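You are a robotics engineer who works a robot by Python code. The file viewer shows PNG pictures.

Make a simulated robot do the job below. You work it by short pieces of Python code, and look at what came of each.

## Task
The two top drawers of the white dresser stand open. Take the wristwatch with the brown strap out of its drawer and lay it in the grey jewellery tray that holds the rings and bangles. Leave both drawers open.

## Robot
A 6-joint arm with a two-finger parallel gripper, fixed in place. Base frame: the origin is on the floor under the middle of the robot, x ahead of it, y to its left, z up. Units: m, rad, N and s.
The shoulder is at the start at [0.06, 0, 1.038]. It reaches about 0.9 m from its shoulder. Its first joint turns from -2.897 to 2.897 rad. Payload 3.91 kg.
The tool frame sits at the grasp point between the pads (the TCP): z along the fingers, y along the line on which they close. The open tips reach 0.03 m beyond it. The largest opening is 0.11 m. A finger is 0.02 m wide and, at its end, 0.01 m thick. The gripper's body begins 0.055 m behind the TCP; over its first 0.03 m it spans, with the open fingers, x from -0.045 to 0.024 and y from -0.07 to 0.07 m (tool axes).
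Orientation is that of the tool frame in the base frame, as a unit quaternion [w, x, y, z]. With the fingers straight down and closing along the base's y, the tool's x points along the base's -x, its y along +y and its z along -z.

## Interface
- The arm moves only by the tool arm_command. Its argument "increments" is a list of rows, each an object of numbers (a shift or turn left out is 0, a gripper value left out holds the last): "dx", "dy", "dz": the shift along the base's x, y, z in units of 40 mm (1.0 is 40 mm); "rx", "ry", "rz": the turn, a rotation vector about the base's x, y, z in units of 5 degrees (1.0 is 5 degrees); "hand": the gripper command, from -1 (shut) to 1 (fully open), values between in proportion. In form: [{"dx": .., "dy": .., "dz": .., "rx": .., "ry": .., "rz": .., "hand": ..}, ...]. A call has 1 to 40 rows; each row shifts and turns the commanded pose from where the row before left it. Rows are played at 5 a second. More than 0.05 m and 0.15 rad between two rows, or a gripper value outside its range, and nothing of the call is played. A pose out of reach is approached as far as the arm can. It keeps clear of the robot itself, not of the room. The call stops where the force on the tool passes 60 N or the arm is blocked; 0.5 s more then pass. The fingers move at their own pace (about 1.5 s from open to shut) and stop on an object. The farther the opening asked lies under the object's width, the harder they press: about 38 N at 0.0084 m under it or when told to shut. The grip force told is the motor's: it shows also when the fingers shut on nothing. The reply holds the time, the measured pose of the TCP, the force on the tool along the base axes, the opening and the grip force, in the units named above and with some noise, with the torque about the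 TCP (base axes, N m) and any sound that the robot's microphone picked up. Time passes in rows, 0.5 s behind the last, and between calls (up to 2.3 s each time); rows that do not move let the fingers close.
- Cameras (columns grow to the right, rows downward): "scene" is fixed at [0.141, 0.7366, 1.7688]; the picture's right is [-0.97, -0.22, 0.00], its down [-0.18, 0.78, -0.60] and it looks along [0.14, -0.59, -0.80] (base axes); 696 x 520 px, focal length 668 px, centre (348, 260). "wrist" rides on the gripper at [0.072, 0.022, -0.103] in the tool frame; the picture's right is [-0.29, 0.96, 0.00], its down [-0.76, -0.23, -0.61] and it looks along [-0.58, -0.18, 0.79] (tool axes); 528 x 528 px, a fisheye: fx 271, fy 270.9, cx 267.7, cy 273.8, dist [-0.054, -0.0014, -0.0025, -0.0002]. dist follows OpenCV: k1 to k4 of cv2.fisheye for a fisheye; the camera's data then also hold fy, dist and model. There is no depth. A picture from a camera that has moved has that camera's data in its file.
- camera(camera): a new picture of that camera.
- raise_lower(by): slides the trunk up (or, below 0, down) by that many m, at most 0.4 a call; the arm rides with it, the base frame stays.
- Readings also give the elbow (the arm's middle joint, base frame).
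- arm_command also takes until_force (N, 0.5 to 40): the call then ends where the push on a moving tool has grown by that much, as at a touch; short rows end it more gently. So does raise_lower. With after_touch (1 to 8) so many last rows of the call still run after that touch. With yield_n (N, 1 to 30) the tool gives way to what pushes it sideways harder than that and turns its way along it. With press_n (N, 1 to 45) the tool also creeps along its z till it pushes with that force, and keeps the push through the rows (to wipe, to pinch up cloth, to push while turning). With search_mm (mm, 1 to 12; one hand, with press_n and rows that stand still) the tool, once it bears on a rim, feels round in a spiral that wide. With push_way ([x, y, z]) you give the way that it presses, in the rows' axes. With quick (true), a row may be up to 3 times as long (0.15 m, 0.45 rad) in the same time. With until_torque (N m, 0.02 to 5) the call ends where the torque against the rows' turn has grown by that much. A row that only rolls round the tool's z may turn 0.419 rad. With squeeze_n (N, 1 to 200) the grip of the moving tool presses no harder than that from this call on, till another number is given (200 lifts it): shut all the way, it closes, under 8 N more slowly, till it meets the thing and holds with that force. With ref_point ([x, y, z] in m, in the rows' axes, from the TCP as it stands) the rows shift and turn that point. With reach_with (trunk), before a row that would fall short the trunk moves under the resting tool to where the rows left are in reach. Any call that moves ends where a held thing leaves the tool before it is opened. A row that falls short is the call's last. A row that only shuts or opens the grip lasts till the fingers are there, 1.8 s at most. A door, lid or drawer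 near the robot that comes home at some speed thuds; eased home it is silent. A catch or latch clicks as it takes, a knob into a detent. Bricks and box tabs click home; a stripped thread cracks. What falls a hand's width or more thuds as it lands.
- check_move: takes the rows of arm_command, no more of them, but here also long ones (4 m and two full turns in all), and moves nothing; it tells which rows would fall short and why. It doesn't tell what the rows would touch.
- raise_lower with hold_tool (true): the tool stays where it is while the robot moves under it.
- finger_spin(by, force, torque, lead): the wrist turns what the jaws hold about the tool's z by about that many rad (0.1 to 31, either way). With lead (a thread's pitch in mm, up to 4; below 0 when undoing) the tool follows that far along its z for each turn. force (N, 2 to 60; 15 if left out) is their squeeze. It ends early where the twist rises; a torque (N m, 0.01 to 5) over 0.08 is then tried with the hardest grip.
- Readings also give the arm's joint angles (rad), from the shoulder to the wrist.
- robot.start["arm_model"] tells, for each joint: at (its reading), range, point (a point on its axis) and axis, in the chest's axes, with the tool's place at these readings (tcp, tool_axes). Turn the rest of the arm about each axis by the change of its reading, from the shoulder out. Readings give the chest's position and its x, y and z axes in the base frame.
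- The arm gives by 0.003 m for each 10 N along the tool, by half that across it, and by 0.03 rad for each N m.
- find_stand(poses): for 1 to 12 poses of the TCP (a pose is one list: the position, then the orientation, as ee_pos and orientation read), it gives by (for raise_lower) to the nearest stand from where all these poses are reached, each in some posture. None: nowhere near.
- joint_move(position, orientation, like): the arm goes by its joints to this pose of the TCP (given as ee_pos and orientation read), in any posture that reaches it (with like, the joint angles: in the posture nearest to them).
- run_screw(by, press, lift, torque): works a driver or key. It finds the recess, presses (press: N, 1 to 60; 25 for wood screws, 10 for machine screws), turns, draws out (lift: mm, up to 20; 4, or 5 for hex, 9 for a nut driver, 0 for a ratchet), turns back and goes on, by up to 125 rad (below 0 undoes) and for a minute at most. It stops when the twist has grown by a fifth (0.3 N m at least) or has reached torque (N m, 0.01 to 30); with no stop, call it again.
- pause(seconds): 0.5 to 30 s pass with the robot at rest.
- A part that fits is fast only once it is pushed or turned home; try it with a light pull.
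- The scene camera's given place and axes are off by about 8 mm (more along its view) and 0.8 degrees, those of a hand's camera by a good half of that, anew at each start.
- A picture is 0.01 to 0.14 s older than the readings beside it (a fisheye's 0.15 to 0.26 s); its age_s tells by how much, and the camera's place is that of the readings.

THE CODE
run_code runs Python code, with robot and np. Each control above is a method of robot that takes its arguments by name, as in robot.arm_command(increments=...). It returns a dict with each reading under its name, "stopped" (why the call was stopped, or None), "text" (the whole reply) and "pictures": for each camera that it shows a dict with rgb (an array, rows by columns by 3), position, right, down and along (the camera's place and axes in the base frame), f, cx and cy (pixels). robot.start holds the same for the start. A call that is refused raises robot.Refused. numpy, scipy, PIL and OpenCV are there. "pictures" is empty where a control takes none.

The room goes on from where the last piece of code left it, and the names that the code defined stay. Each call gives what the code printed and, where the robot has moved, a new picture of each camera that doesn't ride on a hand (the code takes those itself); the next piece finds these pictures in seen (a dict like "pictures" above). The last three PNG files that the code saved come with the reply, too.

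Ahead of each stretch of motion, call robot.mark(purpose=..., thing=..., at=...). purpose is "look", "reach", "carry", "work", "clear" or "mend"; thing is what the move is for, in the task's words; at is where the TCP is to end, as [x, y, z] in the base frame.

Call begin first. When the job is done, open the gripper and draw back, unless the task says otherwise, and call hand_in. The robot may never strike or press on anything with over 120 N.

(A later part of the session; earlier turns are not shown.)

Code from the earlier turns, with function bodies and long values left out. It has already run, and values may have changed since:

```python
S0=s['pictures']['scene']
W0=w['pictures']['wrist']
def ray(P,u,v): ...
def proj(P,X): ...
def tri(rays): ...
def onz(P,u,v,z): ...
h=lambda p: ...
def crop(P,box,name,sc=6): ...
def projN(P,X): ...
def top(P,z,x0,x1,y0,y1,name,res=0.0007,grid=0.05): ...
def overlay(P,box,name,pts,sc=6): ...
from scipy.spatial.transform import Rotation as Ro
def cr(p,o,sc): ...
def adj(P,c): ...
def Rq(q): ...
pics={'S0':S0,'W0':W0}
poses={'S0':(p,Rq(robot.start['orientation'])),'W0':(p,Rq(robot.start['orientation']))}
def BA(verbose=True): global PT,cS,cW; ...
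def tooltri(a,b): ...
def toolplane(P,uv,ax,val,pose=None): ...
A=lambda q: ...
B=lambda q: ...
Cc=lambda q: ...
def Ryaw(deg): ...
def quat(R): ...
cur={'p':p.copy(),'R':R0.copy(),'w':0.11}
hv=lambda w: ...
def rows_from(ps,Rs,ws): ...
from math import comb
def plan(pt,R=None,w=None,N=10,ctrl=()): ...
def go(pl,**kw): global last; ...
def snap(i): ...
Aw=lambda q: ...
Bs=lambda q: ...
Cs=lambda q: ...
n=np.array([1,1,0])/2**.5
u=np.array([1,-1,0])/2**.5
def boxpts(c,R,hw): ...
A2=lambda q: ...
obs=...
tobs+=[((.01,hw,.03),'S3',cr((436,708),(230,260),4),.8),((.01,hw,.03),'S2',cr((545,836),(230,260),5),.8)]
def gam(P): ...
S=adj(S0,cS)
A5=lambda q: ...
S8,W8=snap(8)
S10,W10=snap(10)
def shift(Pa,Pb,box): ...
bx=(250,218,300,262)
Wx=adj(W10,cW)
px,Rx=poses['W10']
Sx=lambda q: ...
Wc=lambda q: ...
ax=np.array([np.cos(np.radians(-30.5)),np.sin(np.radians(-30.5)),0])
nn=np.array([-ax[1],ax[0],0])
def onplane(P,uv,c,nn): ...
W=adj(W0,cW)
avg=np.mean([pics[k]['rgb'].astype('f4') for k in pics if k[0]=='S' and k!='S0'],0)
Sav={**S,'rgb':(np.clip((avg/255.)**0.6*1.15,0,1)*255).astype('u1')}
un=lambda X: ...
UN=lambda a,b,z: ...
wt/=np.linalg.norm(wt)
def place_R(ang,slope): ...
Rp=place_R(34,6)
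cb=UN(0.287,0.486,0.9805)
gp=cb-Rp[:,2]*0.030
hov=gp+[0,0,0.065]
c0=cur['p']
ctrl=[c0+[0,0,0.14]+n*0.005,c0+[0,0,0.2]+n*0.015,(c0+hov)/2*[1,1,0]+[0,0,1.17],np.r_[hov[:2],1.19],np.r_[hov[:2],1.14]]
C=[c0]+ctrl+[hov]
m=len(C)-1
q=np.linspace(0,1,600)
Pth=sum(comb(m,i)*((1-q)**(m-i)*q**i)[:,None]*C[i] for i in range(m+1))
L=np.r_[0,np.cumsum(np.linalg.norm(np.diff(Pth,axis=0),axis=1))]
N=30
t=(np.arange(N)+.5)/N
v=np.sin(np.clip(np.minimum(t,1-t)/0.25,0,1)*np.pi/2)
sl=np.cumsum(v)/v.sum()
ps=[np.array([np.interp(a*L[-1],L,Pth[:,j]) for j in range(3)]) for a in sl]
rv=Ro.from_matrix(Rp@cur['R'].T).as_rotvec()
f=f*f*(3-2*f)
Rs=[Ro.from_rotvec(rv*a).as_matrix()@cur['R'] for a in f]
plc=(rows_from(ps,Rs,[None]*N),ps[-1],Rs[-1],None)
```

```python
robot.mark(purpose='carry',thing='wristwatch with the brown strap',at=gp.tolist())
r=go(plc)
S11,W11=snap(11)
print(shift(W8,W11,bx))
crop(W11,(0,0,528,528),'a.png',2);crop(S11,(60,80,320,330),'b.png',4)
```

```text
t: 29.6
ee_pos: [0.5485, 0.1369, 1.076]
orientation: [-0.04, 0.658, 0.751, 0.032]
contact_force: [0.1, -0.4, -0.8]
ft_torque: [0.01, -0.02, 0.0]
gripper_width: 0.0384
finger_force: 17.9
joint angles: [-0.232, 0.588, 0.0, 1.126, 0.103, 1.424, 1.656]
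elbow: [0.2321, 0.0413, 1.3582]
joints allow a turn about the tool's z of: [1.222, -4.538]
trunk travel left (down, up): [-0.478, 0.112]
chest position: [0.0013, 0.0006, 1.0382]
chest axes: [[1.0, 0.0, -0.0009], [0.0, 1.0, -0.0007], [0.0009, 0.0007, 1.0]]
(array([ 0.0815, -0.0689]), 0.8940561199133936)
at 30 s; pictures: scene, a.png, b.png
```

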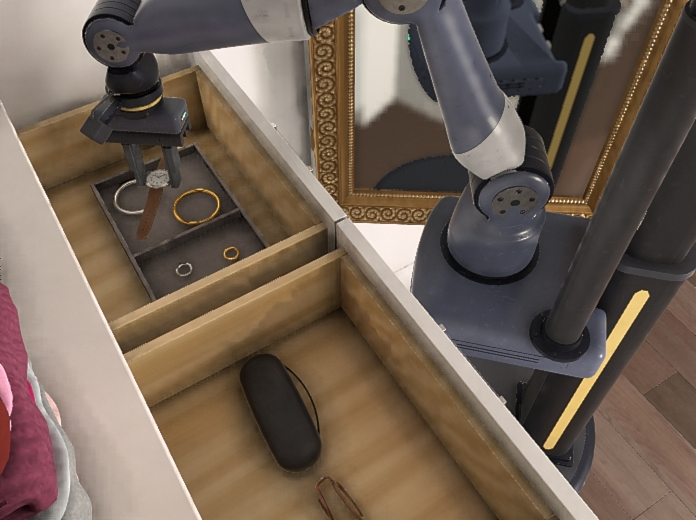

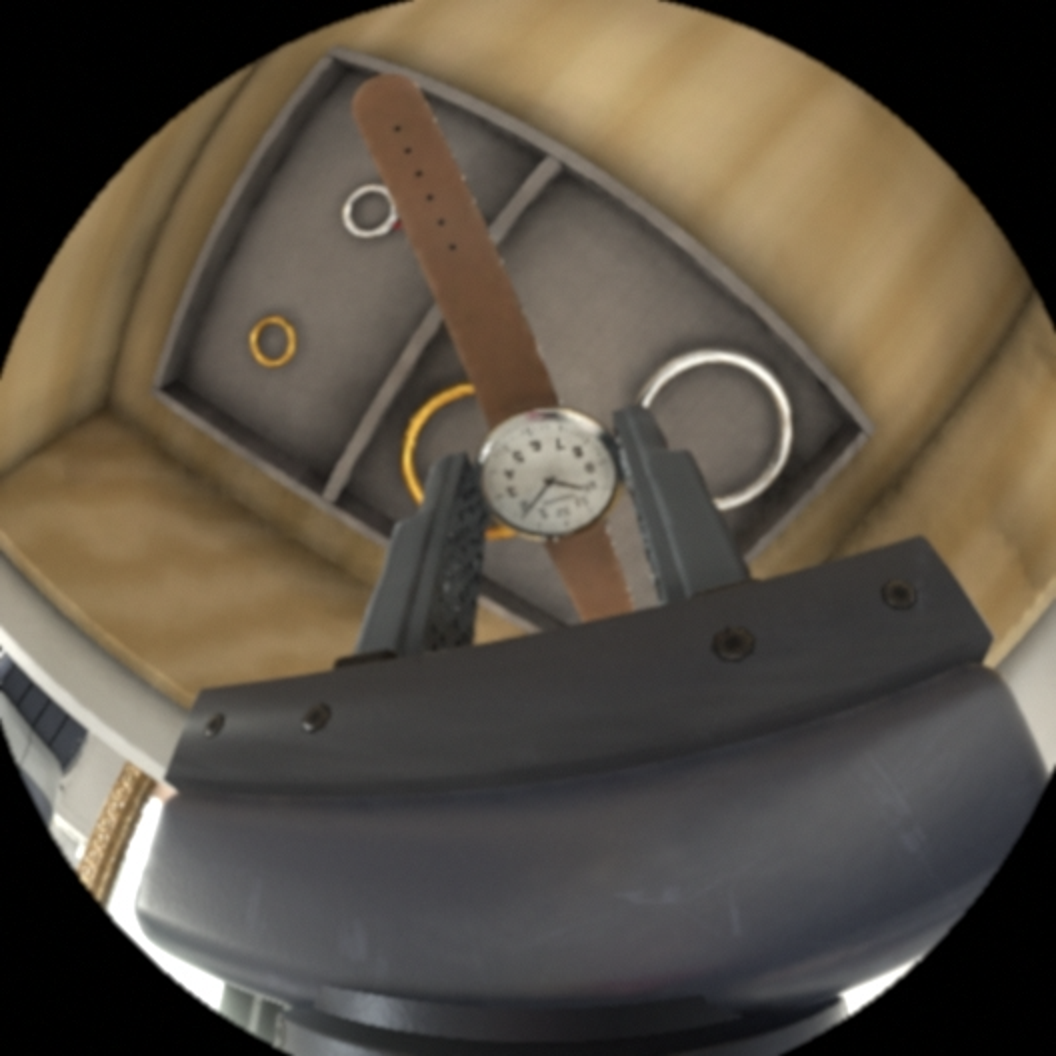

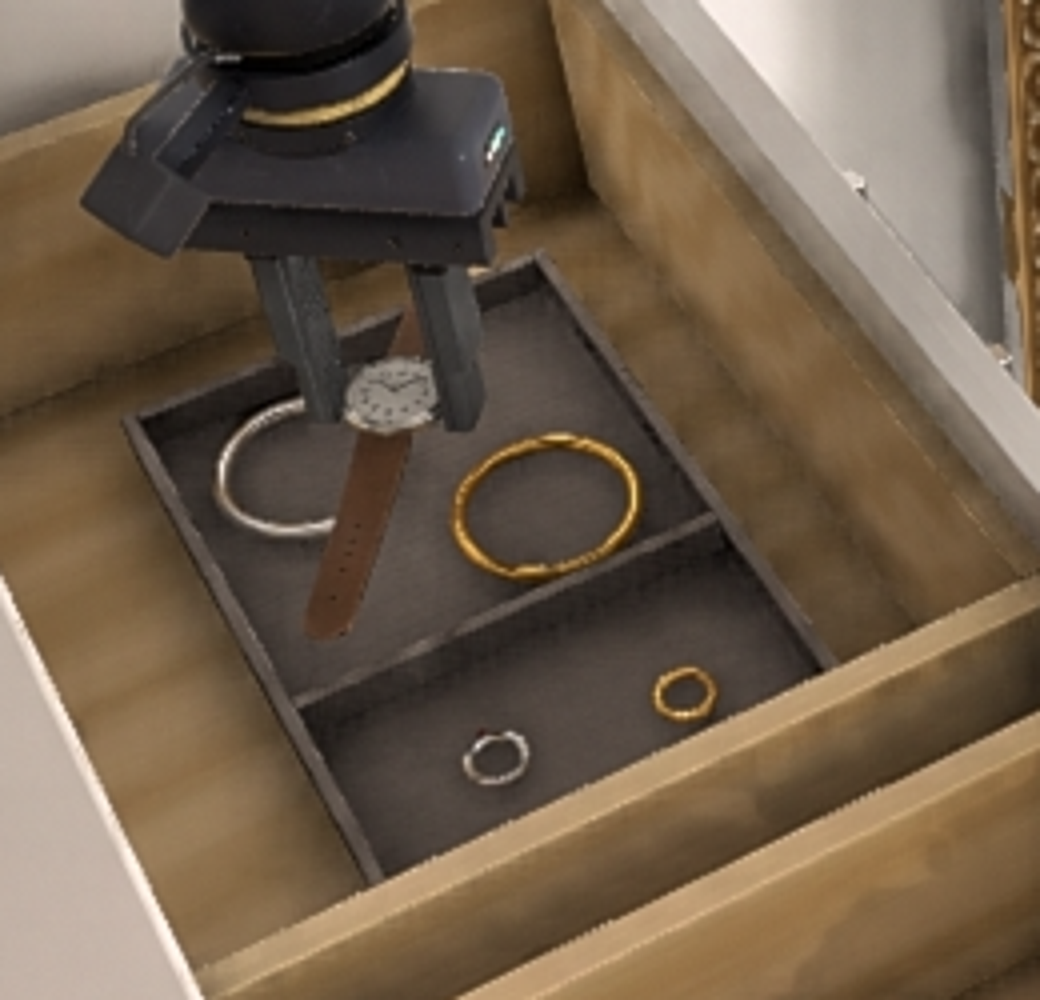

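```python
S7c=lambda q:cr(q,(80,135),7);W0c=lambda q:cr(q,(245,105),6);Sd=lambda q:cr(q,(60,80),4)
obs+=[('gr','W11',h((273,341.5)),.6),('sr','W11',h((370,210.5)),.6),
('iA','W11',h((167,388)),1),('iA','W0',W0c((690,95)),1),   # inner top corners
('iB','W11',h((335,58)),1),('iB','W0',W0c((1168,508)),1),
('iC','W11',h((862,431)),1),('iC','S0',S7c((103,352)),.6),
('dB','W11',h((556,158)),1),('dB','S0',S7c((374,843)),.6),
('div','W11',h((331,497)),1)]
tobs+=[((-0.0003,-0.0003,0.0215),'S11',Sd((392,391)),.6),((-0.0003,-0.0003,0.0215),'W11',Wc((526,661)),.6)]
samez=[['gb','sb'],['gr','sr'],['seam','seam2'],['bk1','bk2','hole1','hole6'],['iA','iB','iC','dB','div','c1']]
BA(False);print(cS,cW)
for k in ('iA','iB','iC','c1','dB','div','gb','sb','gr','sr','hole1','dial'): print(k,un(PT[k]))
S=adj(S0,cS);Wz=adj(W11,cW);pz,Rz=poses['W11']
print('tip',Rz.T@(tri([ray(S,*Sd((322,638))),ray(Wz,*Wc((275,52)))])[0]-pz))
print('now',un(pz),un(cur['p']),un(Rz@wt))
wy=np.array([-wt[1],wt[0],0])
def foot(pc,R):
    L=[(0.118,.011),(0.118,-.011),(0.105,.008),(0.105,-.008),(-.117,0),(-.109,.008),(-.109,-.008),(-.06,.009),(-.06,-.009),(.06,.009),(.06,-.009)]+[(.02*np.cos(a),.02*np.sin(a)) for a in np.arange(8)*np.pi/4]
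    return [pc+R@(np.array([0,0,.03])+wt*a+wy*b) for a,b in L]
F=foot(gp,Rz)
for X in F[:9]: print(un(X))
overlay(Wz,(50,0,480,380),'a.png',F,3);overlay(S,(80,135,280,310),'b.png',F,6)
```

```text
[-0.0074 -0.0022  0.0004  0.0087  0.0057  0.0242] [ 0.0055  0.0022 -0.0017 -0.0038  0.0033  0.0074]
iA [0.1337 0.3967 0.9822]
iB [0.1314 0.5636 0.9826]
iC [0.4008 0.5646 0.9825]
c1 [0.4027 0.3943 0.9825]
dB [0.2357 0.5642 0.9832]
div [0.2366 0.3963 0.9824]
gb [0.2867 0.445  0.9704]
sb [0.3544 0.5156 0.9704]
gr [0.1761 0.4404 0.9703]
sr [0.1858 0.5104 0.9708]
hole1 [-0.2296  0.3767  0.9649]
dial [-0.1329  0.3983  0.9747]
tip [ 0.1149 -0.0057  0.0309]
now [0.291  0.4847 1.076 ] [0.2896 0.4842 1.0753] [ 0.8262 -0.554  -0.1023]
[0.3784 0.4115 0.9684]
[0.3907 0.4298 0.9684]
[0.3694 0.4212 0.9697]
[0.3783 0.4345 0.9698]
[0.1904 0.5508 0.9925]
[0.1926 0.5397 0.9916]
[0.2015 0.553  0.9917]
[0.2325 0.5118 0.9866]
[0.2425 0.5267 0.9866]
at 30 s; pictures: a.png, b.png
```

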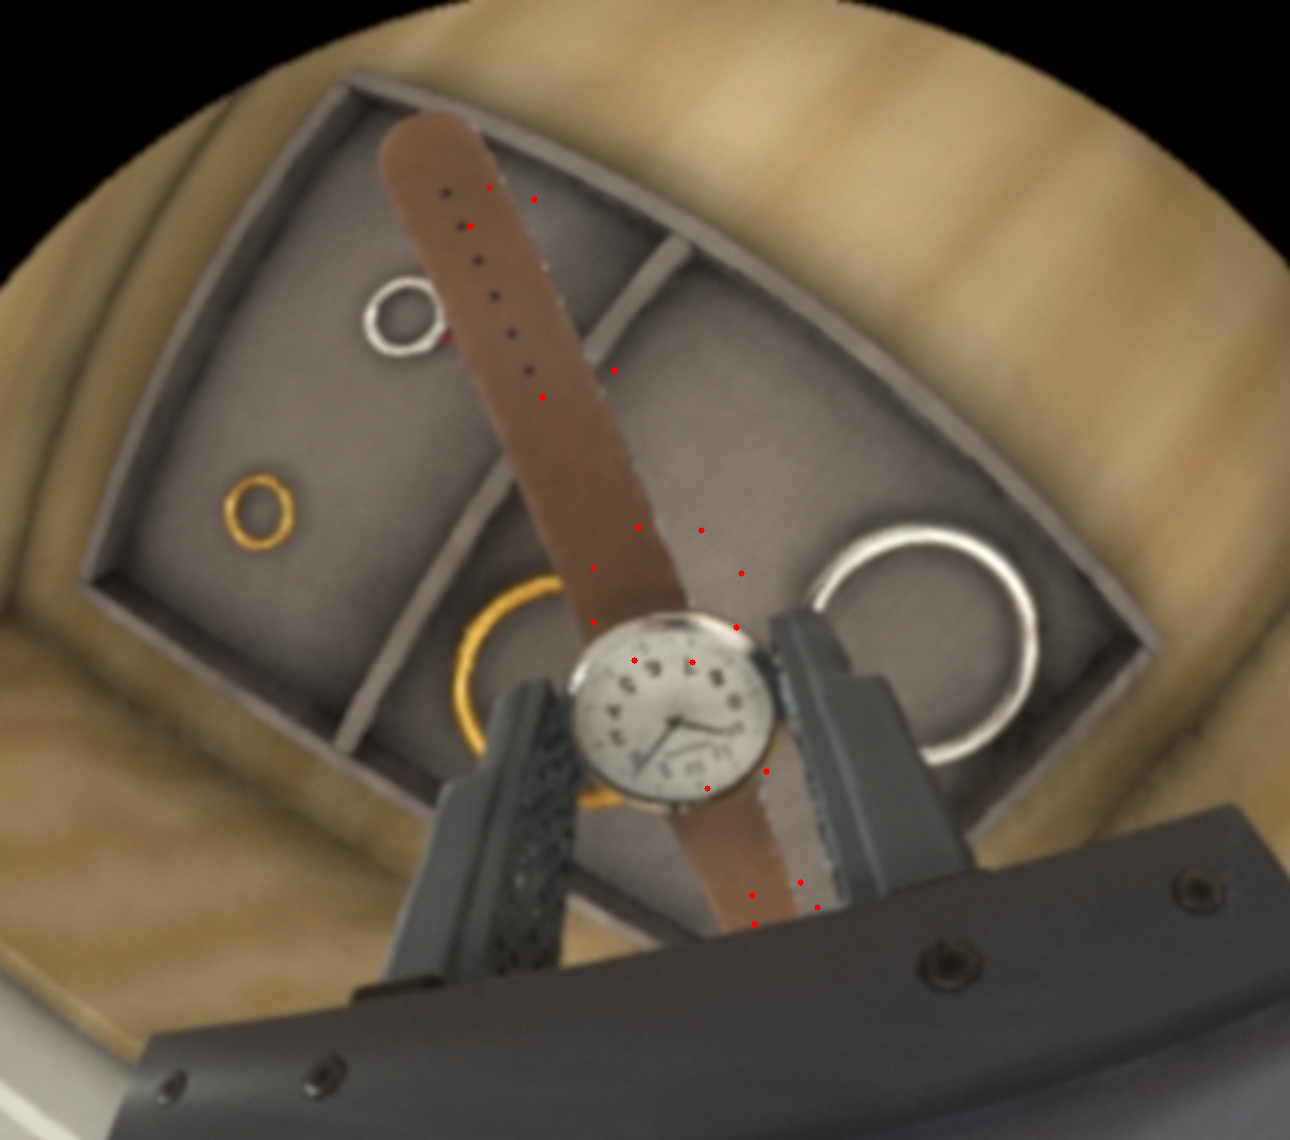

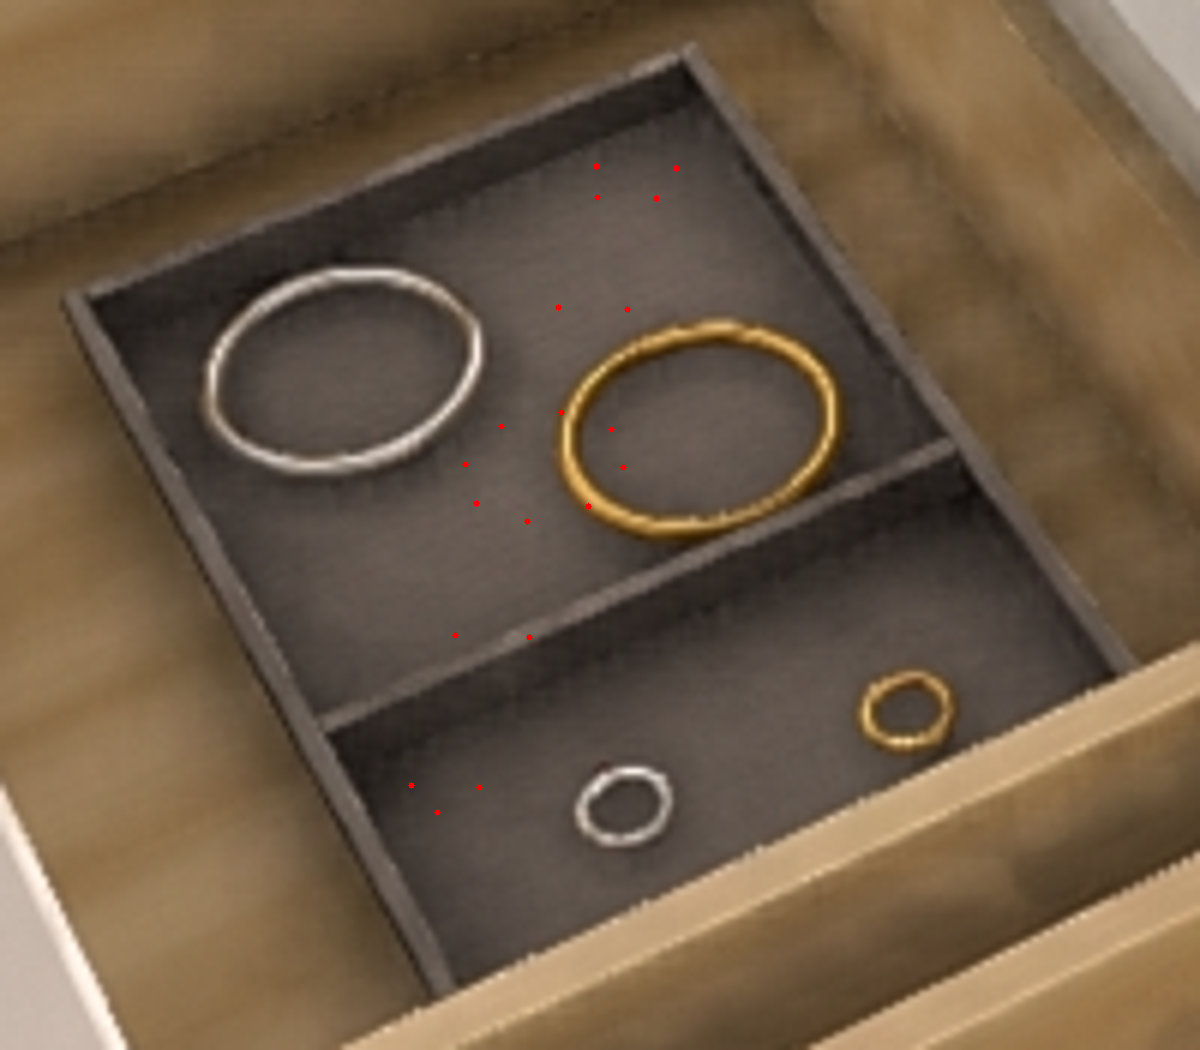

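```python
Rp=Ro.from_rotvec(np.radians(5.5)*np.cross([0,0,1],u)).as_matrix()@Ryaw(-45-34-3.6)
cb=UN(0.2865,0.4865,0.9785);gp=cb-Rp[:,2]*0.03
print([un(X) for X in foot(gp,Rp)[:9]])
robot.mark(purpose='carry',thing='wristwatch with the brown strap',at=gp.tolist())
r=go(plan(gp,Rp,None,N=14),until_force=3)
S12,W12=snap(12)
hb=(190,55,235,135)
print(shift(W11,W12,bx),shift(W11,W12,(194,58,215,92)),un(np.array(r['ee_pos'])),un(gp))
crop(gam(W12),(0,0,528,528),'a.png',2);crop(gam(S12),(70,110,290,320),'b.png',5)
```

```text
[array([0.3778, 0.4114, 0.9697]), array([0.39  , 0.4296, 0.9685]), array([0.3687, 0.4212, 0.9706]), array([0.3776, 0.4344, 0.9697]), array([0.1899, 0.5519, 0.9878]), array([0.1921, 0.5408, 0.9876]), array([0.201 , 0.5541, 0.9867]), array([0.232 , 0.5126, 0.9837]), array([0.242 , 0.5275, 0.9828])]
t: 33.4
ee_pos: [0.55, 0.1396, 1.0102]
orientation: [-0.047, 0.659, 0.751, 0.004]
contact_force: [-1.2, -0.4, 0.0]
ft_torque: [0.01, 0.01, -0.03]
gripper_width: 0.0384
finger_force: 17.8
joint angles: [-0.244, 0.675, 0.0, 1.187, 0.084, 1.326, 1.663]
elbow: [0.2592, 0.0487, 1.3426]
joints allow a turn about the tool's z of: [1.222, -4.538]
trunk travel left (down, up): [-0.478, 0.112]
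chest position: [0.0013, 0.0006, 1.0382]
chest axes: [[1.0, 0.0, -0.0009], [0.0, 1.0, -0.0007], [0.0009, 0.0007, 1.0]]
stopped in row 14: the force on the tool changed by as much as was asked; the commanded pose now lies on the row's line, as far along as the tool got
(array([-0.0428,  0.0689]), 0.9668781107906899) (array([-1.172 , -0.4164]), 0.9814581651272579) [0.2902 0.4876 1.0102] [0.2894 0.4865 1.0084]
at 33 s; pictures: scene, a.png, b.png
```

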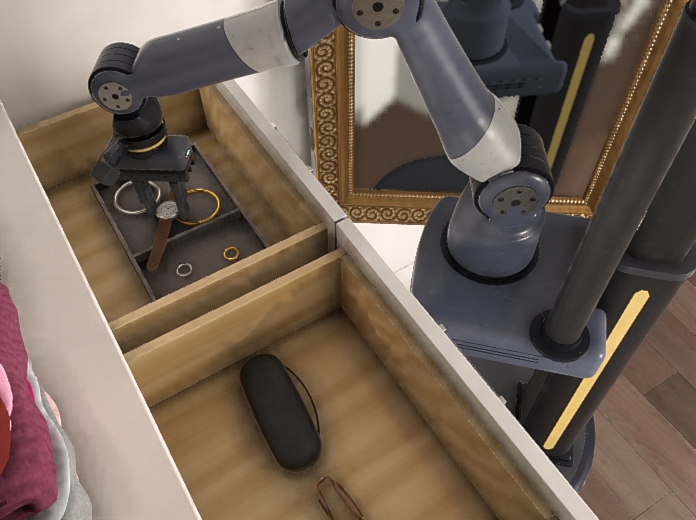

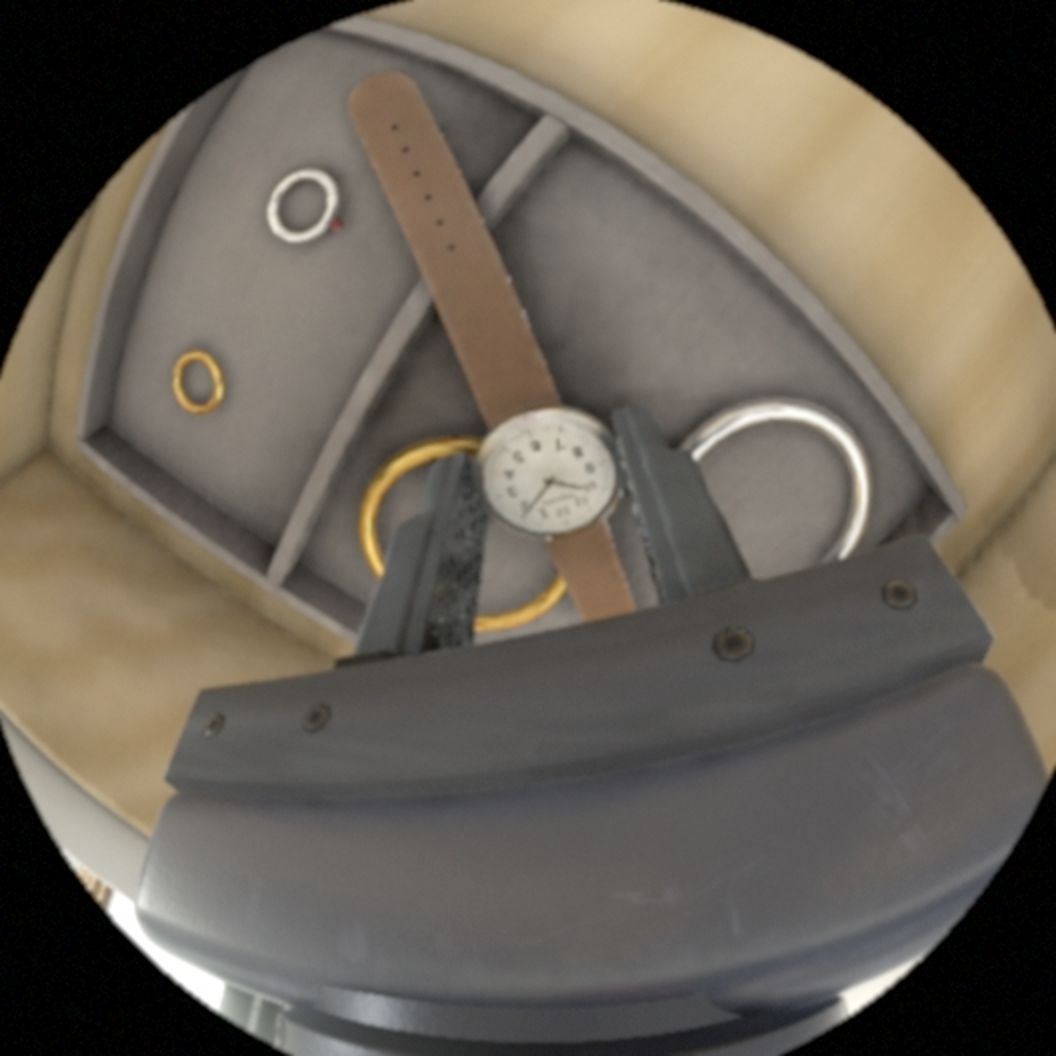

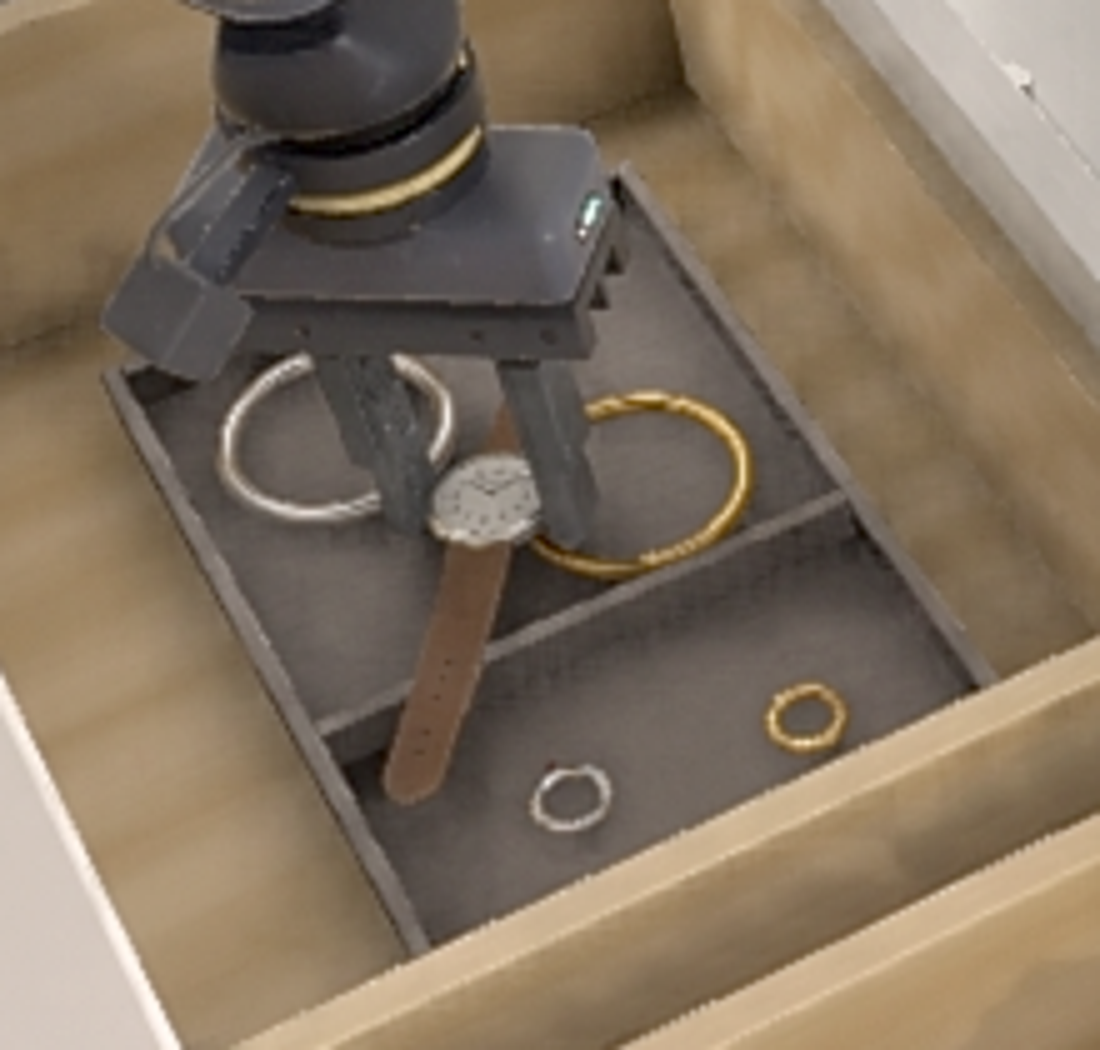

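```python
end=cur['p']+[0,0,0.19]-n*0.04
robot.mark(purpose='clear',thing='wristwatch with the brown strap',at=end.tolist())
cur['w']=0.058
pl=plan(end,Ryaw(-82.6),None,N=11,ctrl=[cur['p']+[0,0,0.1]])
for i,row in enumerate(pl[0]): row['hand']=hv(0.058 if i<4 else min(0.11,0.058+(i-3)*0.01))
r=go(([dict(hand=hv(0.046)),dict(hand=hv(0.058))]+pl[0],pl[1],pl[2],0.11))
S13,W13=snap(13)
crop(gam(W13),(80,60,448,380),'a.png',3);crop(gam(S13),(70,110,290,320),'b.png',5)
```

```text
t: 36.9
ee_pos: [0.5223, 0.1124, 1.2022]
orientation: [-0.002, 0.66, 0.751, 0.001]
contact_force: [-0.3, -1.1, -0.3]
ft_torque: [-0.01, 0.02, 0.03]
gripper_width: 0.1101
finger_force: 0.1
joint angles: [-0.236, 0.469, 0.0, 0.92, 0.005, 1.751, 1.679]
elbow: [0.1963, 0.0323, 1.3742]
joints allow a turn about the tool's z of: [1.222, -4.538]
trunk travel left (down, up): [-0.478, 0.112]
chest position: [0.0012, 0.0005, 1.0382]
chest axes: [[1.0, 0.0, -0.0007], [0.0, 1.0, -0.0007], [0.0007, 0.0007, 1.0]]
at 37 s; pictures: scene, a.png, b.png
```

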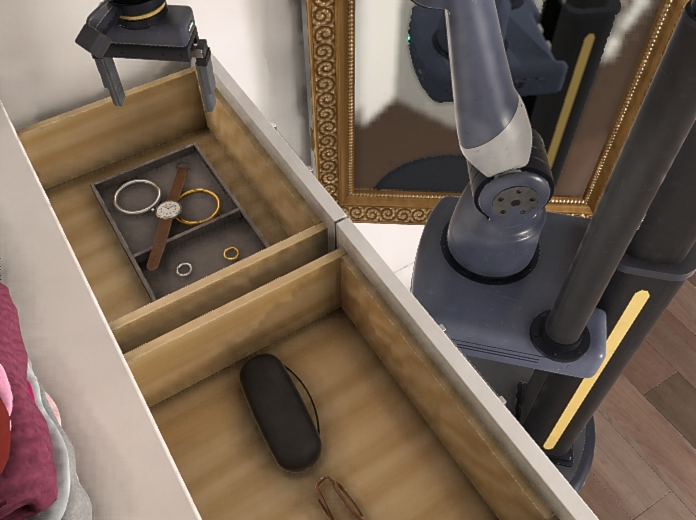

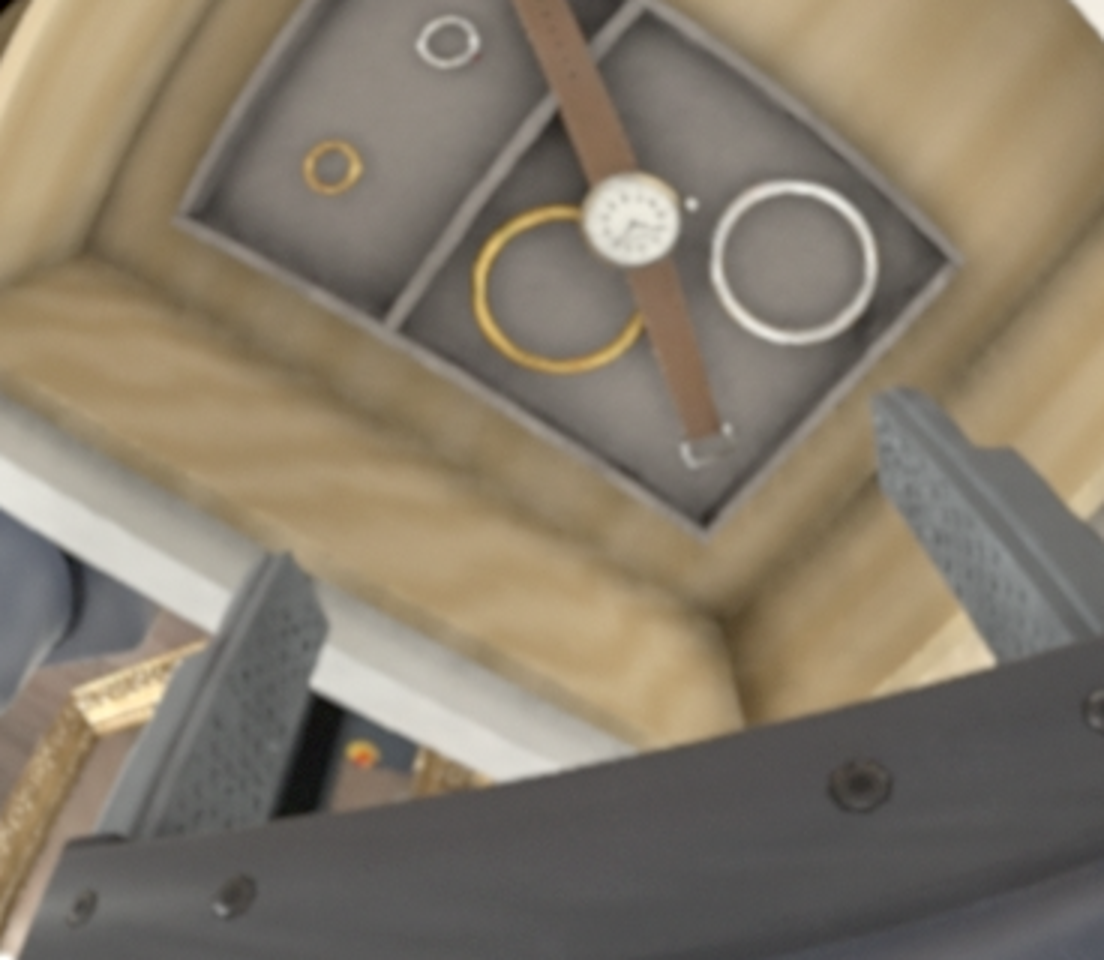

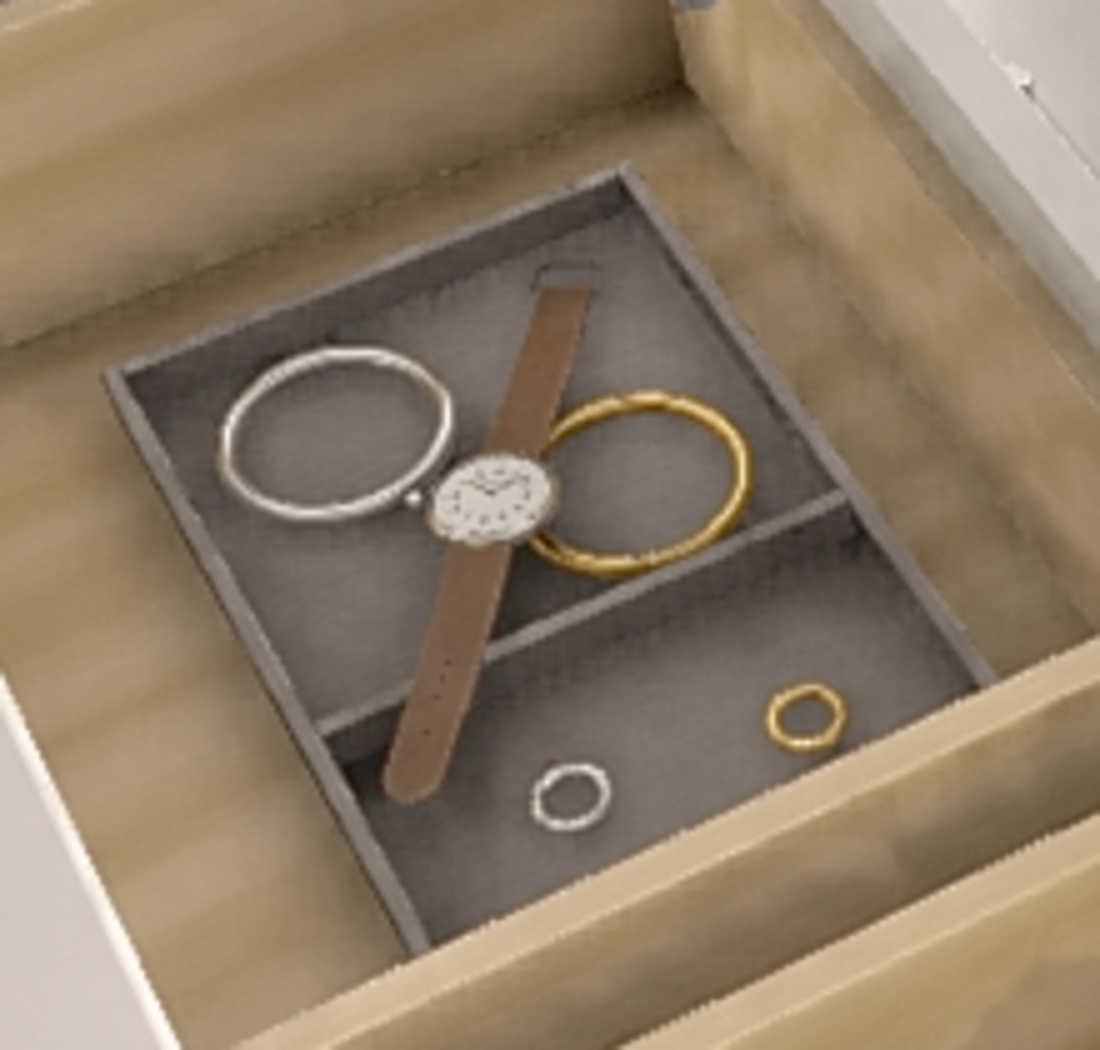

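```python
S14,W14=snap(14);Wf=adj(W14,cW)
Sf=lambda q:cr(q,(70,110),5);Wq=lambda q:cr(q,(80,60),3)
for nm,a,b in [('dial',(491,494),(632,222)),('strap end',(565,289),(706,436)),('h6',(447,662),(572,76))]:
    print(nm,un(tri([ray(S,*Sf(a)),ray(Wf,*Wq(b))])[0]))
for nm,b in {'watch':(152,196,186,224),'front':(322,205,360,245),'case':(235,350,285,400),'glasses':(312,472,365,518),'rings':(170,243,245,280),'tray':(86,175,125,215)}.items(): print(nm,shift(S13 if nm=='watch' else S0,S14,b))
_=top(Wf,0.985,0.33,0.73,-0.04,0.34,'a.png',0.0005,grid=0)
```

```text
dial [0.2893 0.4875 0.9877]
strap end [0.3768 0.4295 0.9682]
h6 [0.236  0.5233 0.9877]
watch (array([0.0135, 0.0042]), 0.9993256780234655)
front (array([ 0.0472, -0.0488]), 0.9973344680784089)
case (array([0.0847, 0.0107]), 0.9977756918691858)
glasses (array([ 0.1507, -0.0587]), 0.9953853463269975)
rings (array([0.0987, 0.0293]), 0.9910565670906915)
tray (array([-0.0026,  0.0269]), 0.995491179353939)
at 37 s; pictures: a.png
```

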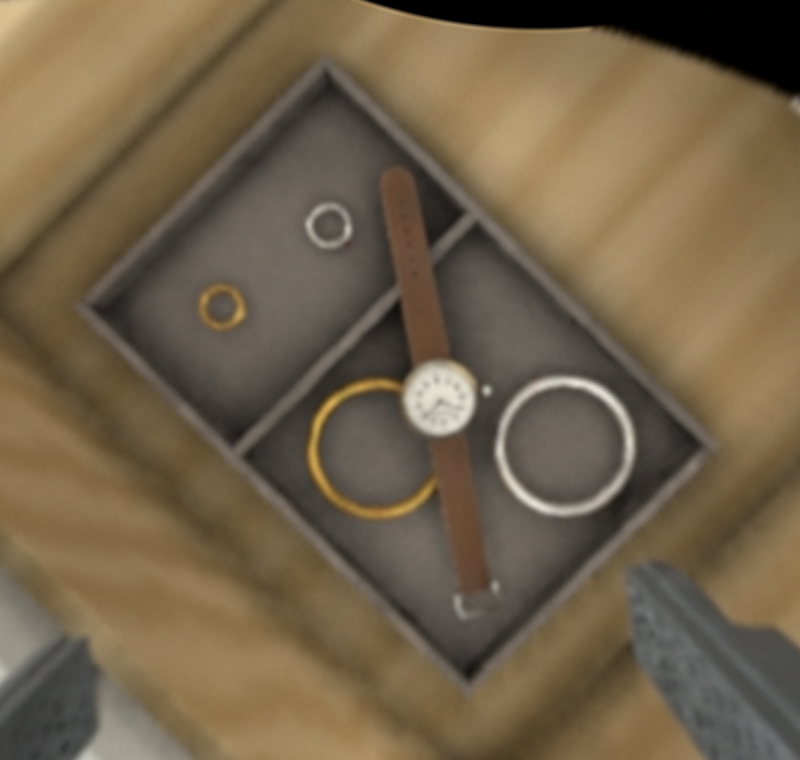

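Request:
hand_in()

```text
Handed in.
```

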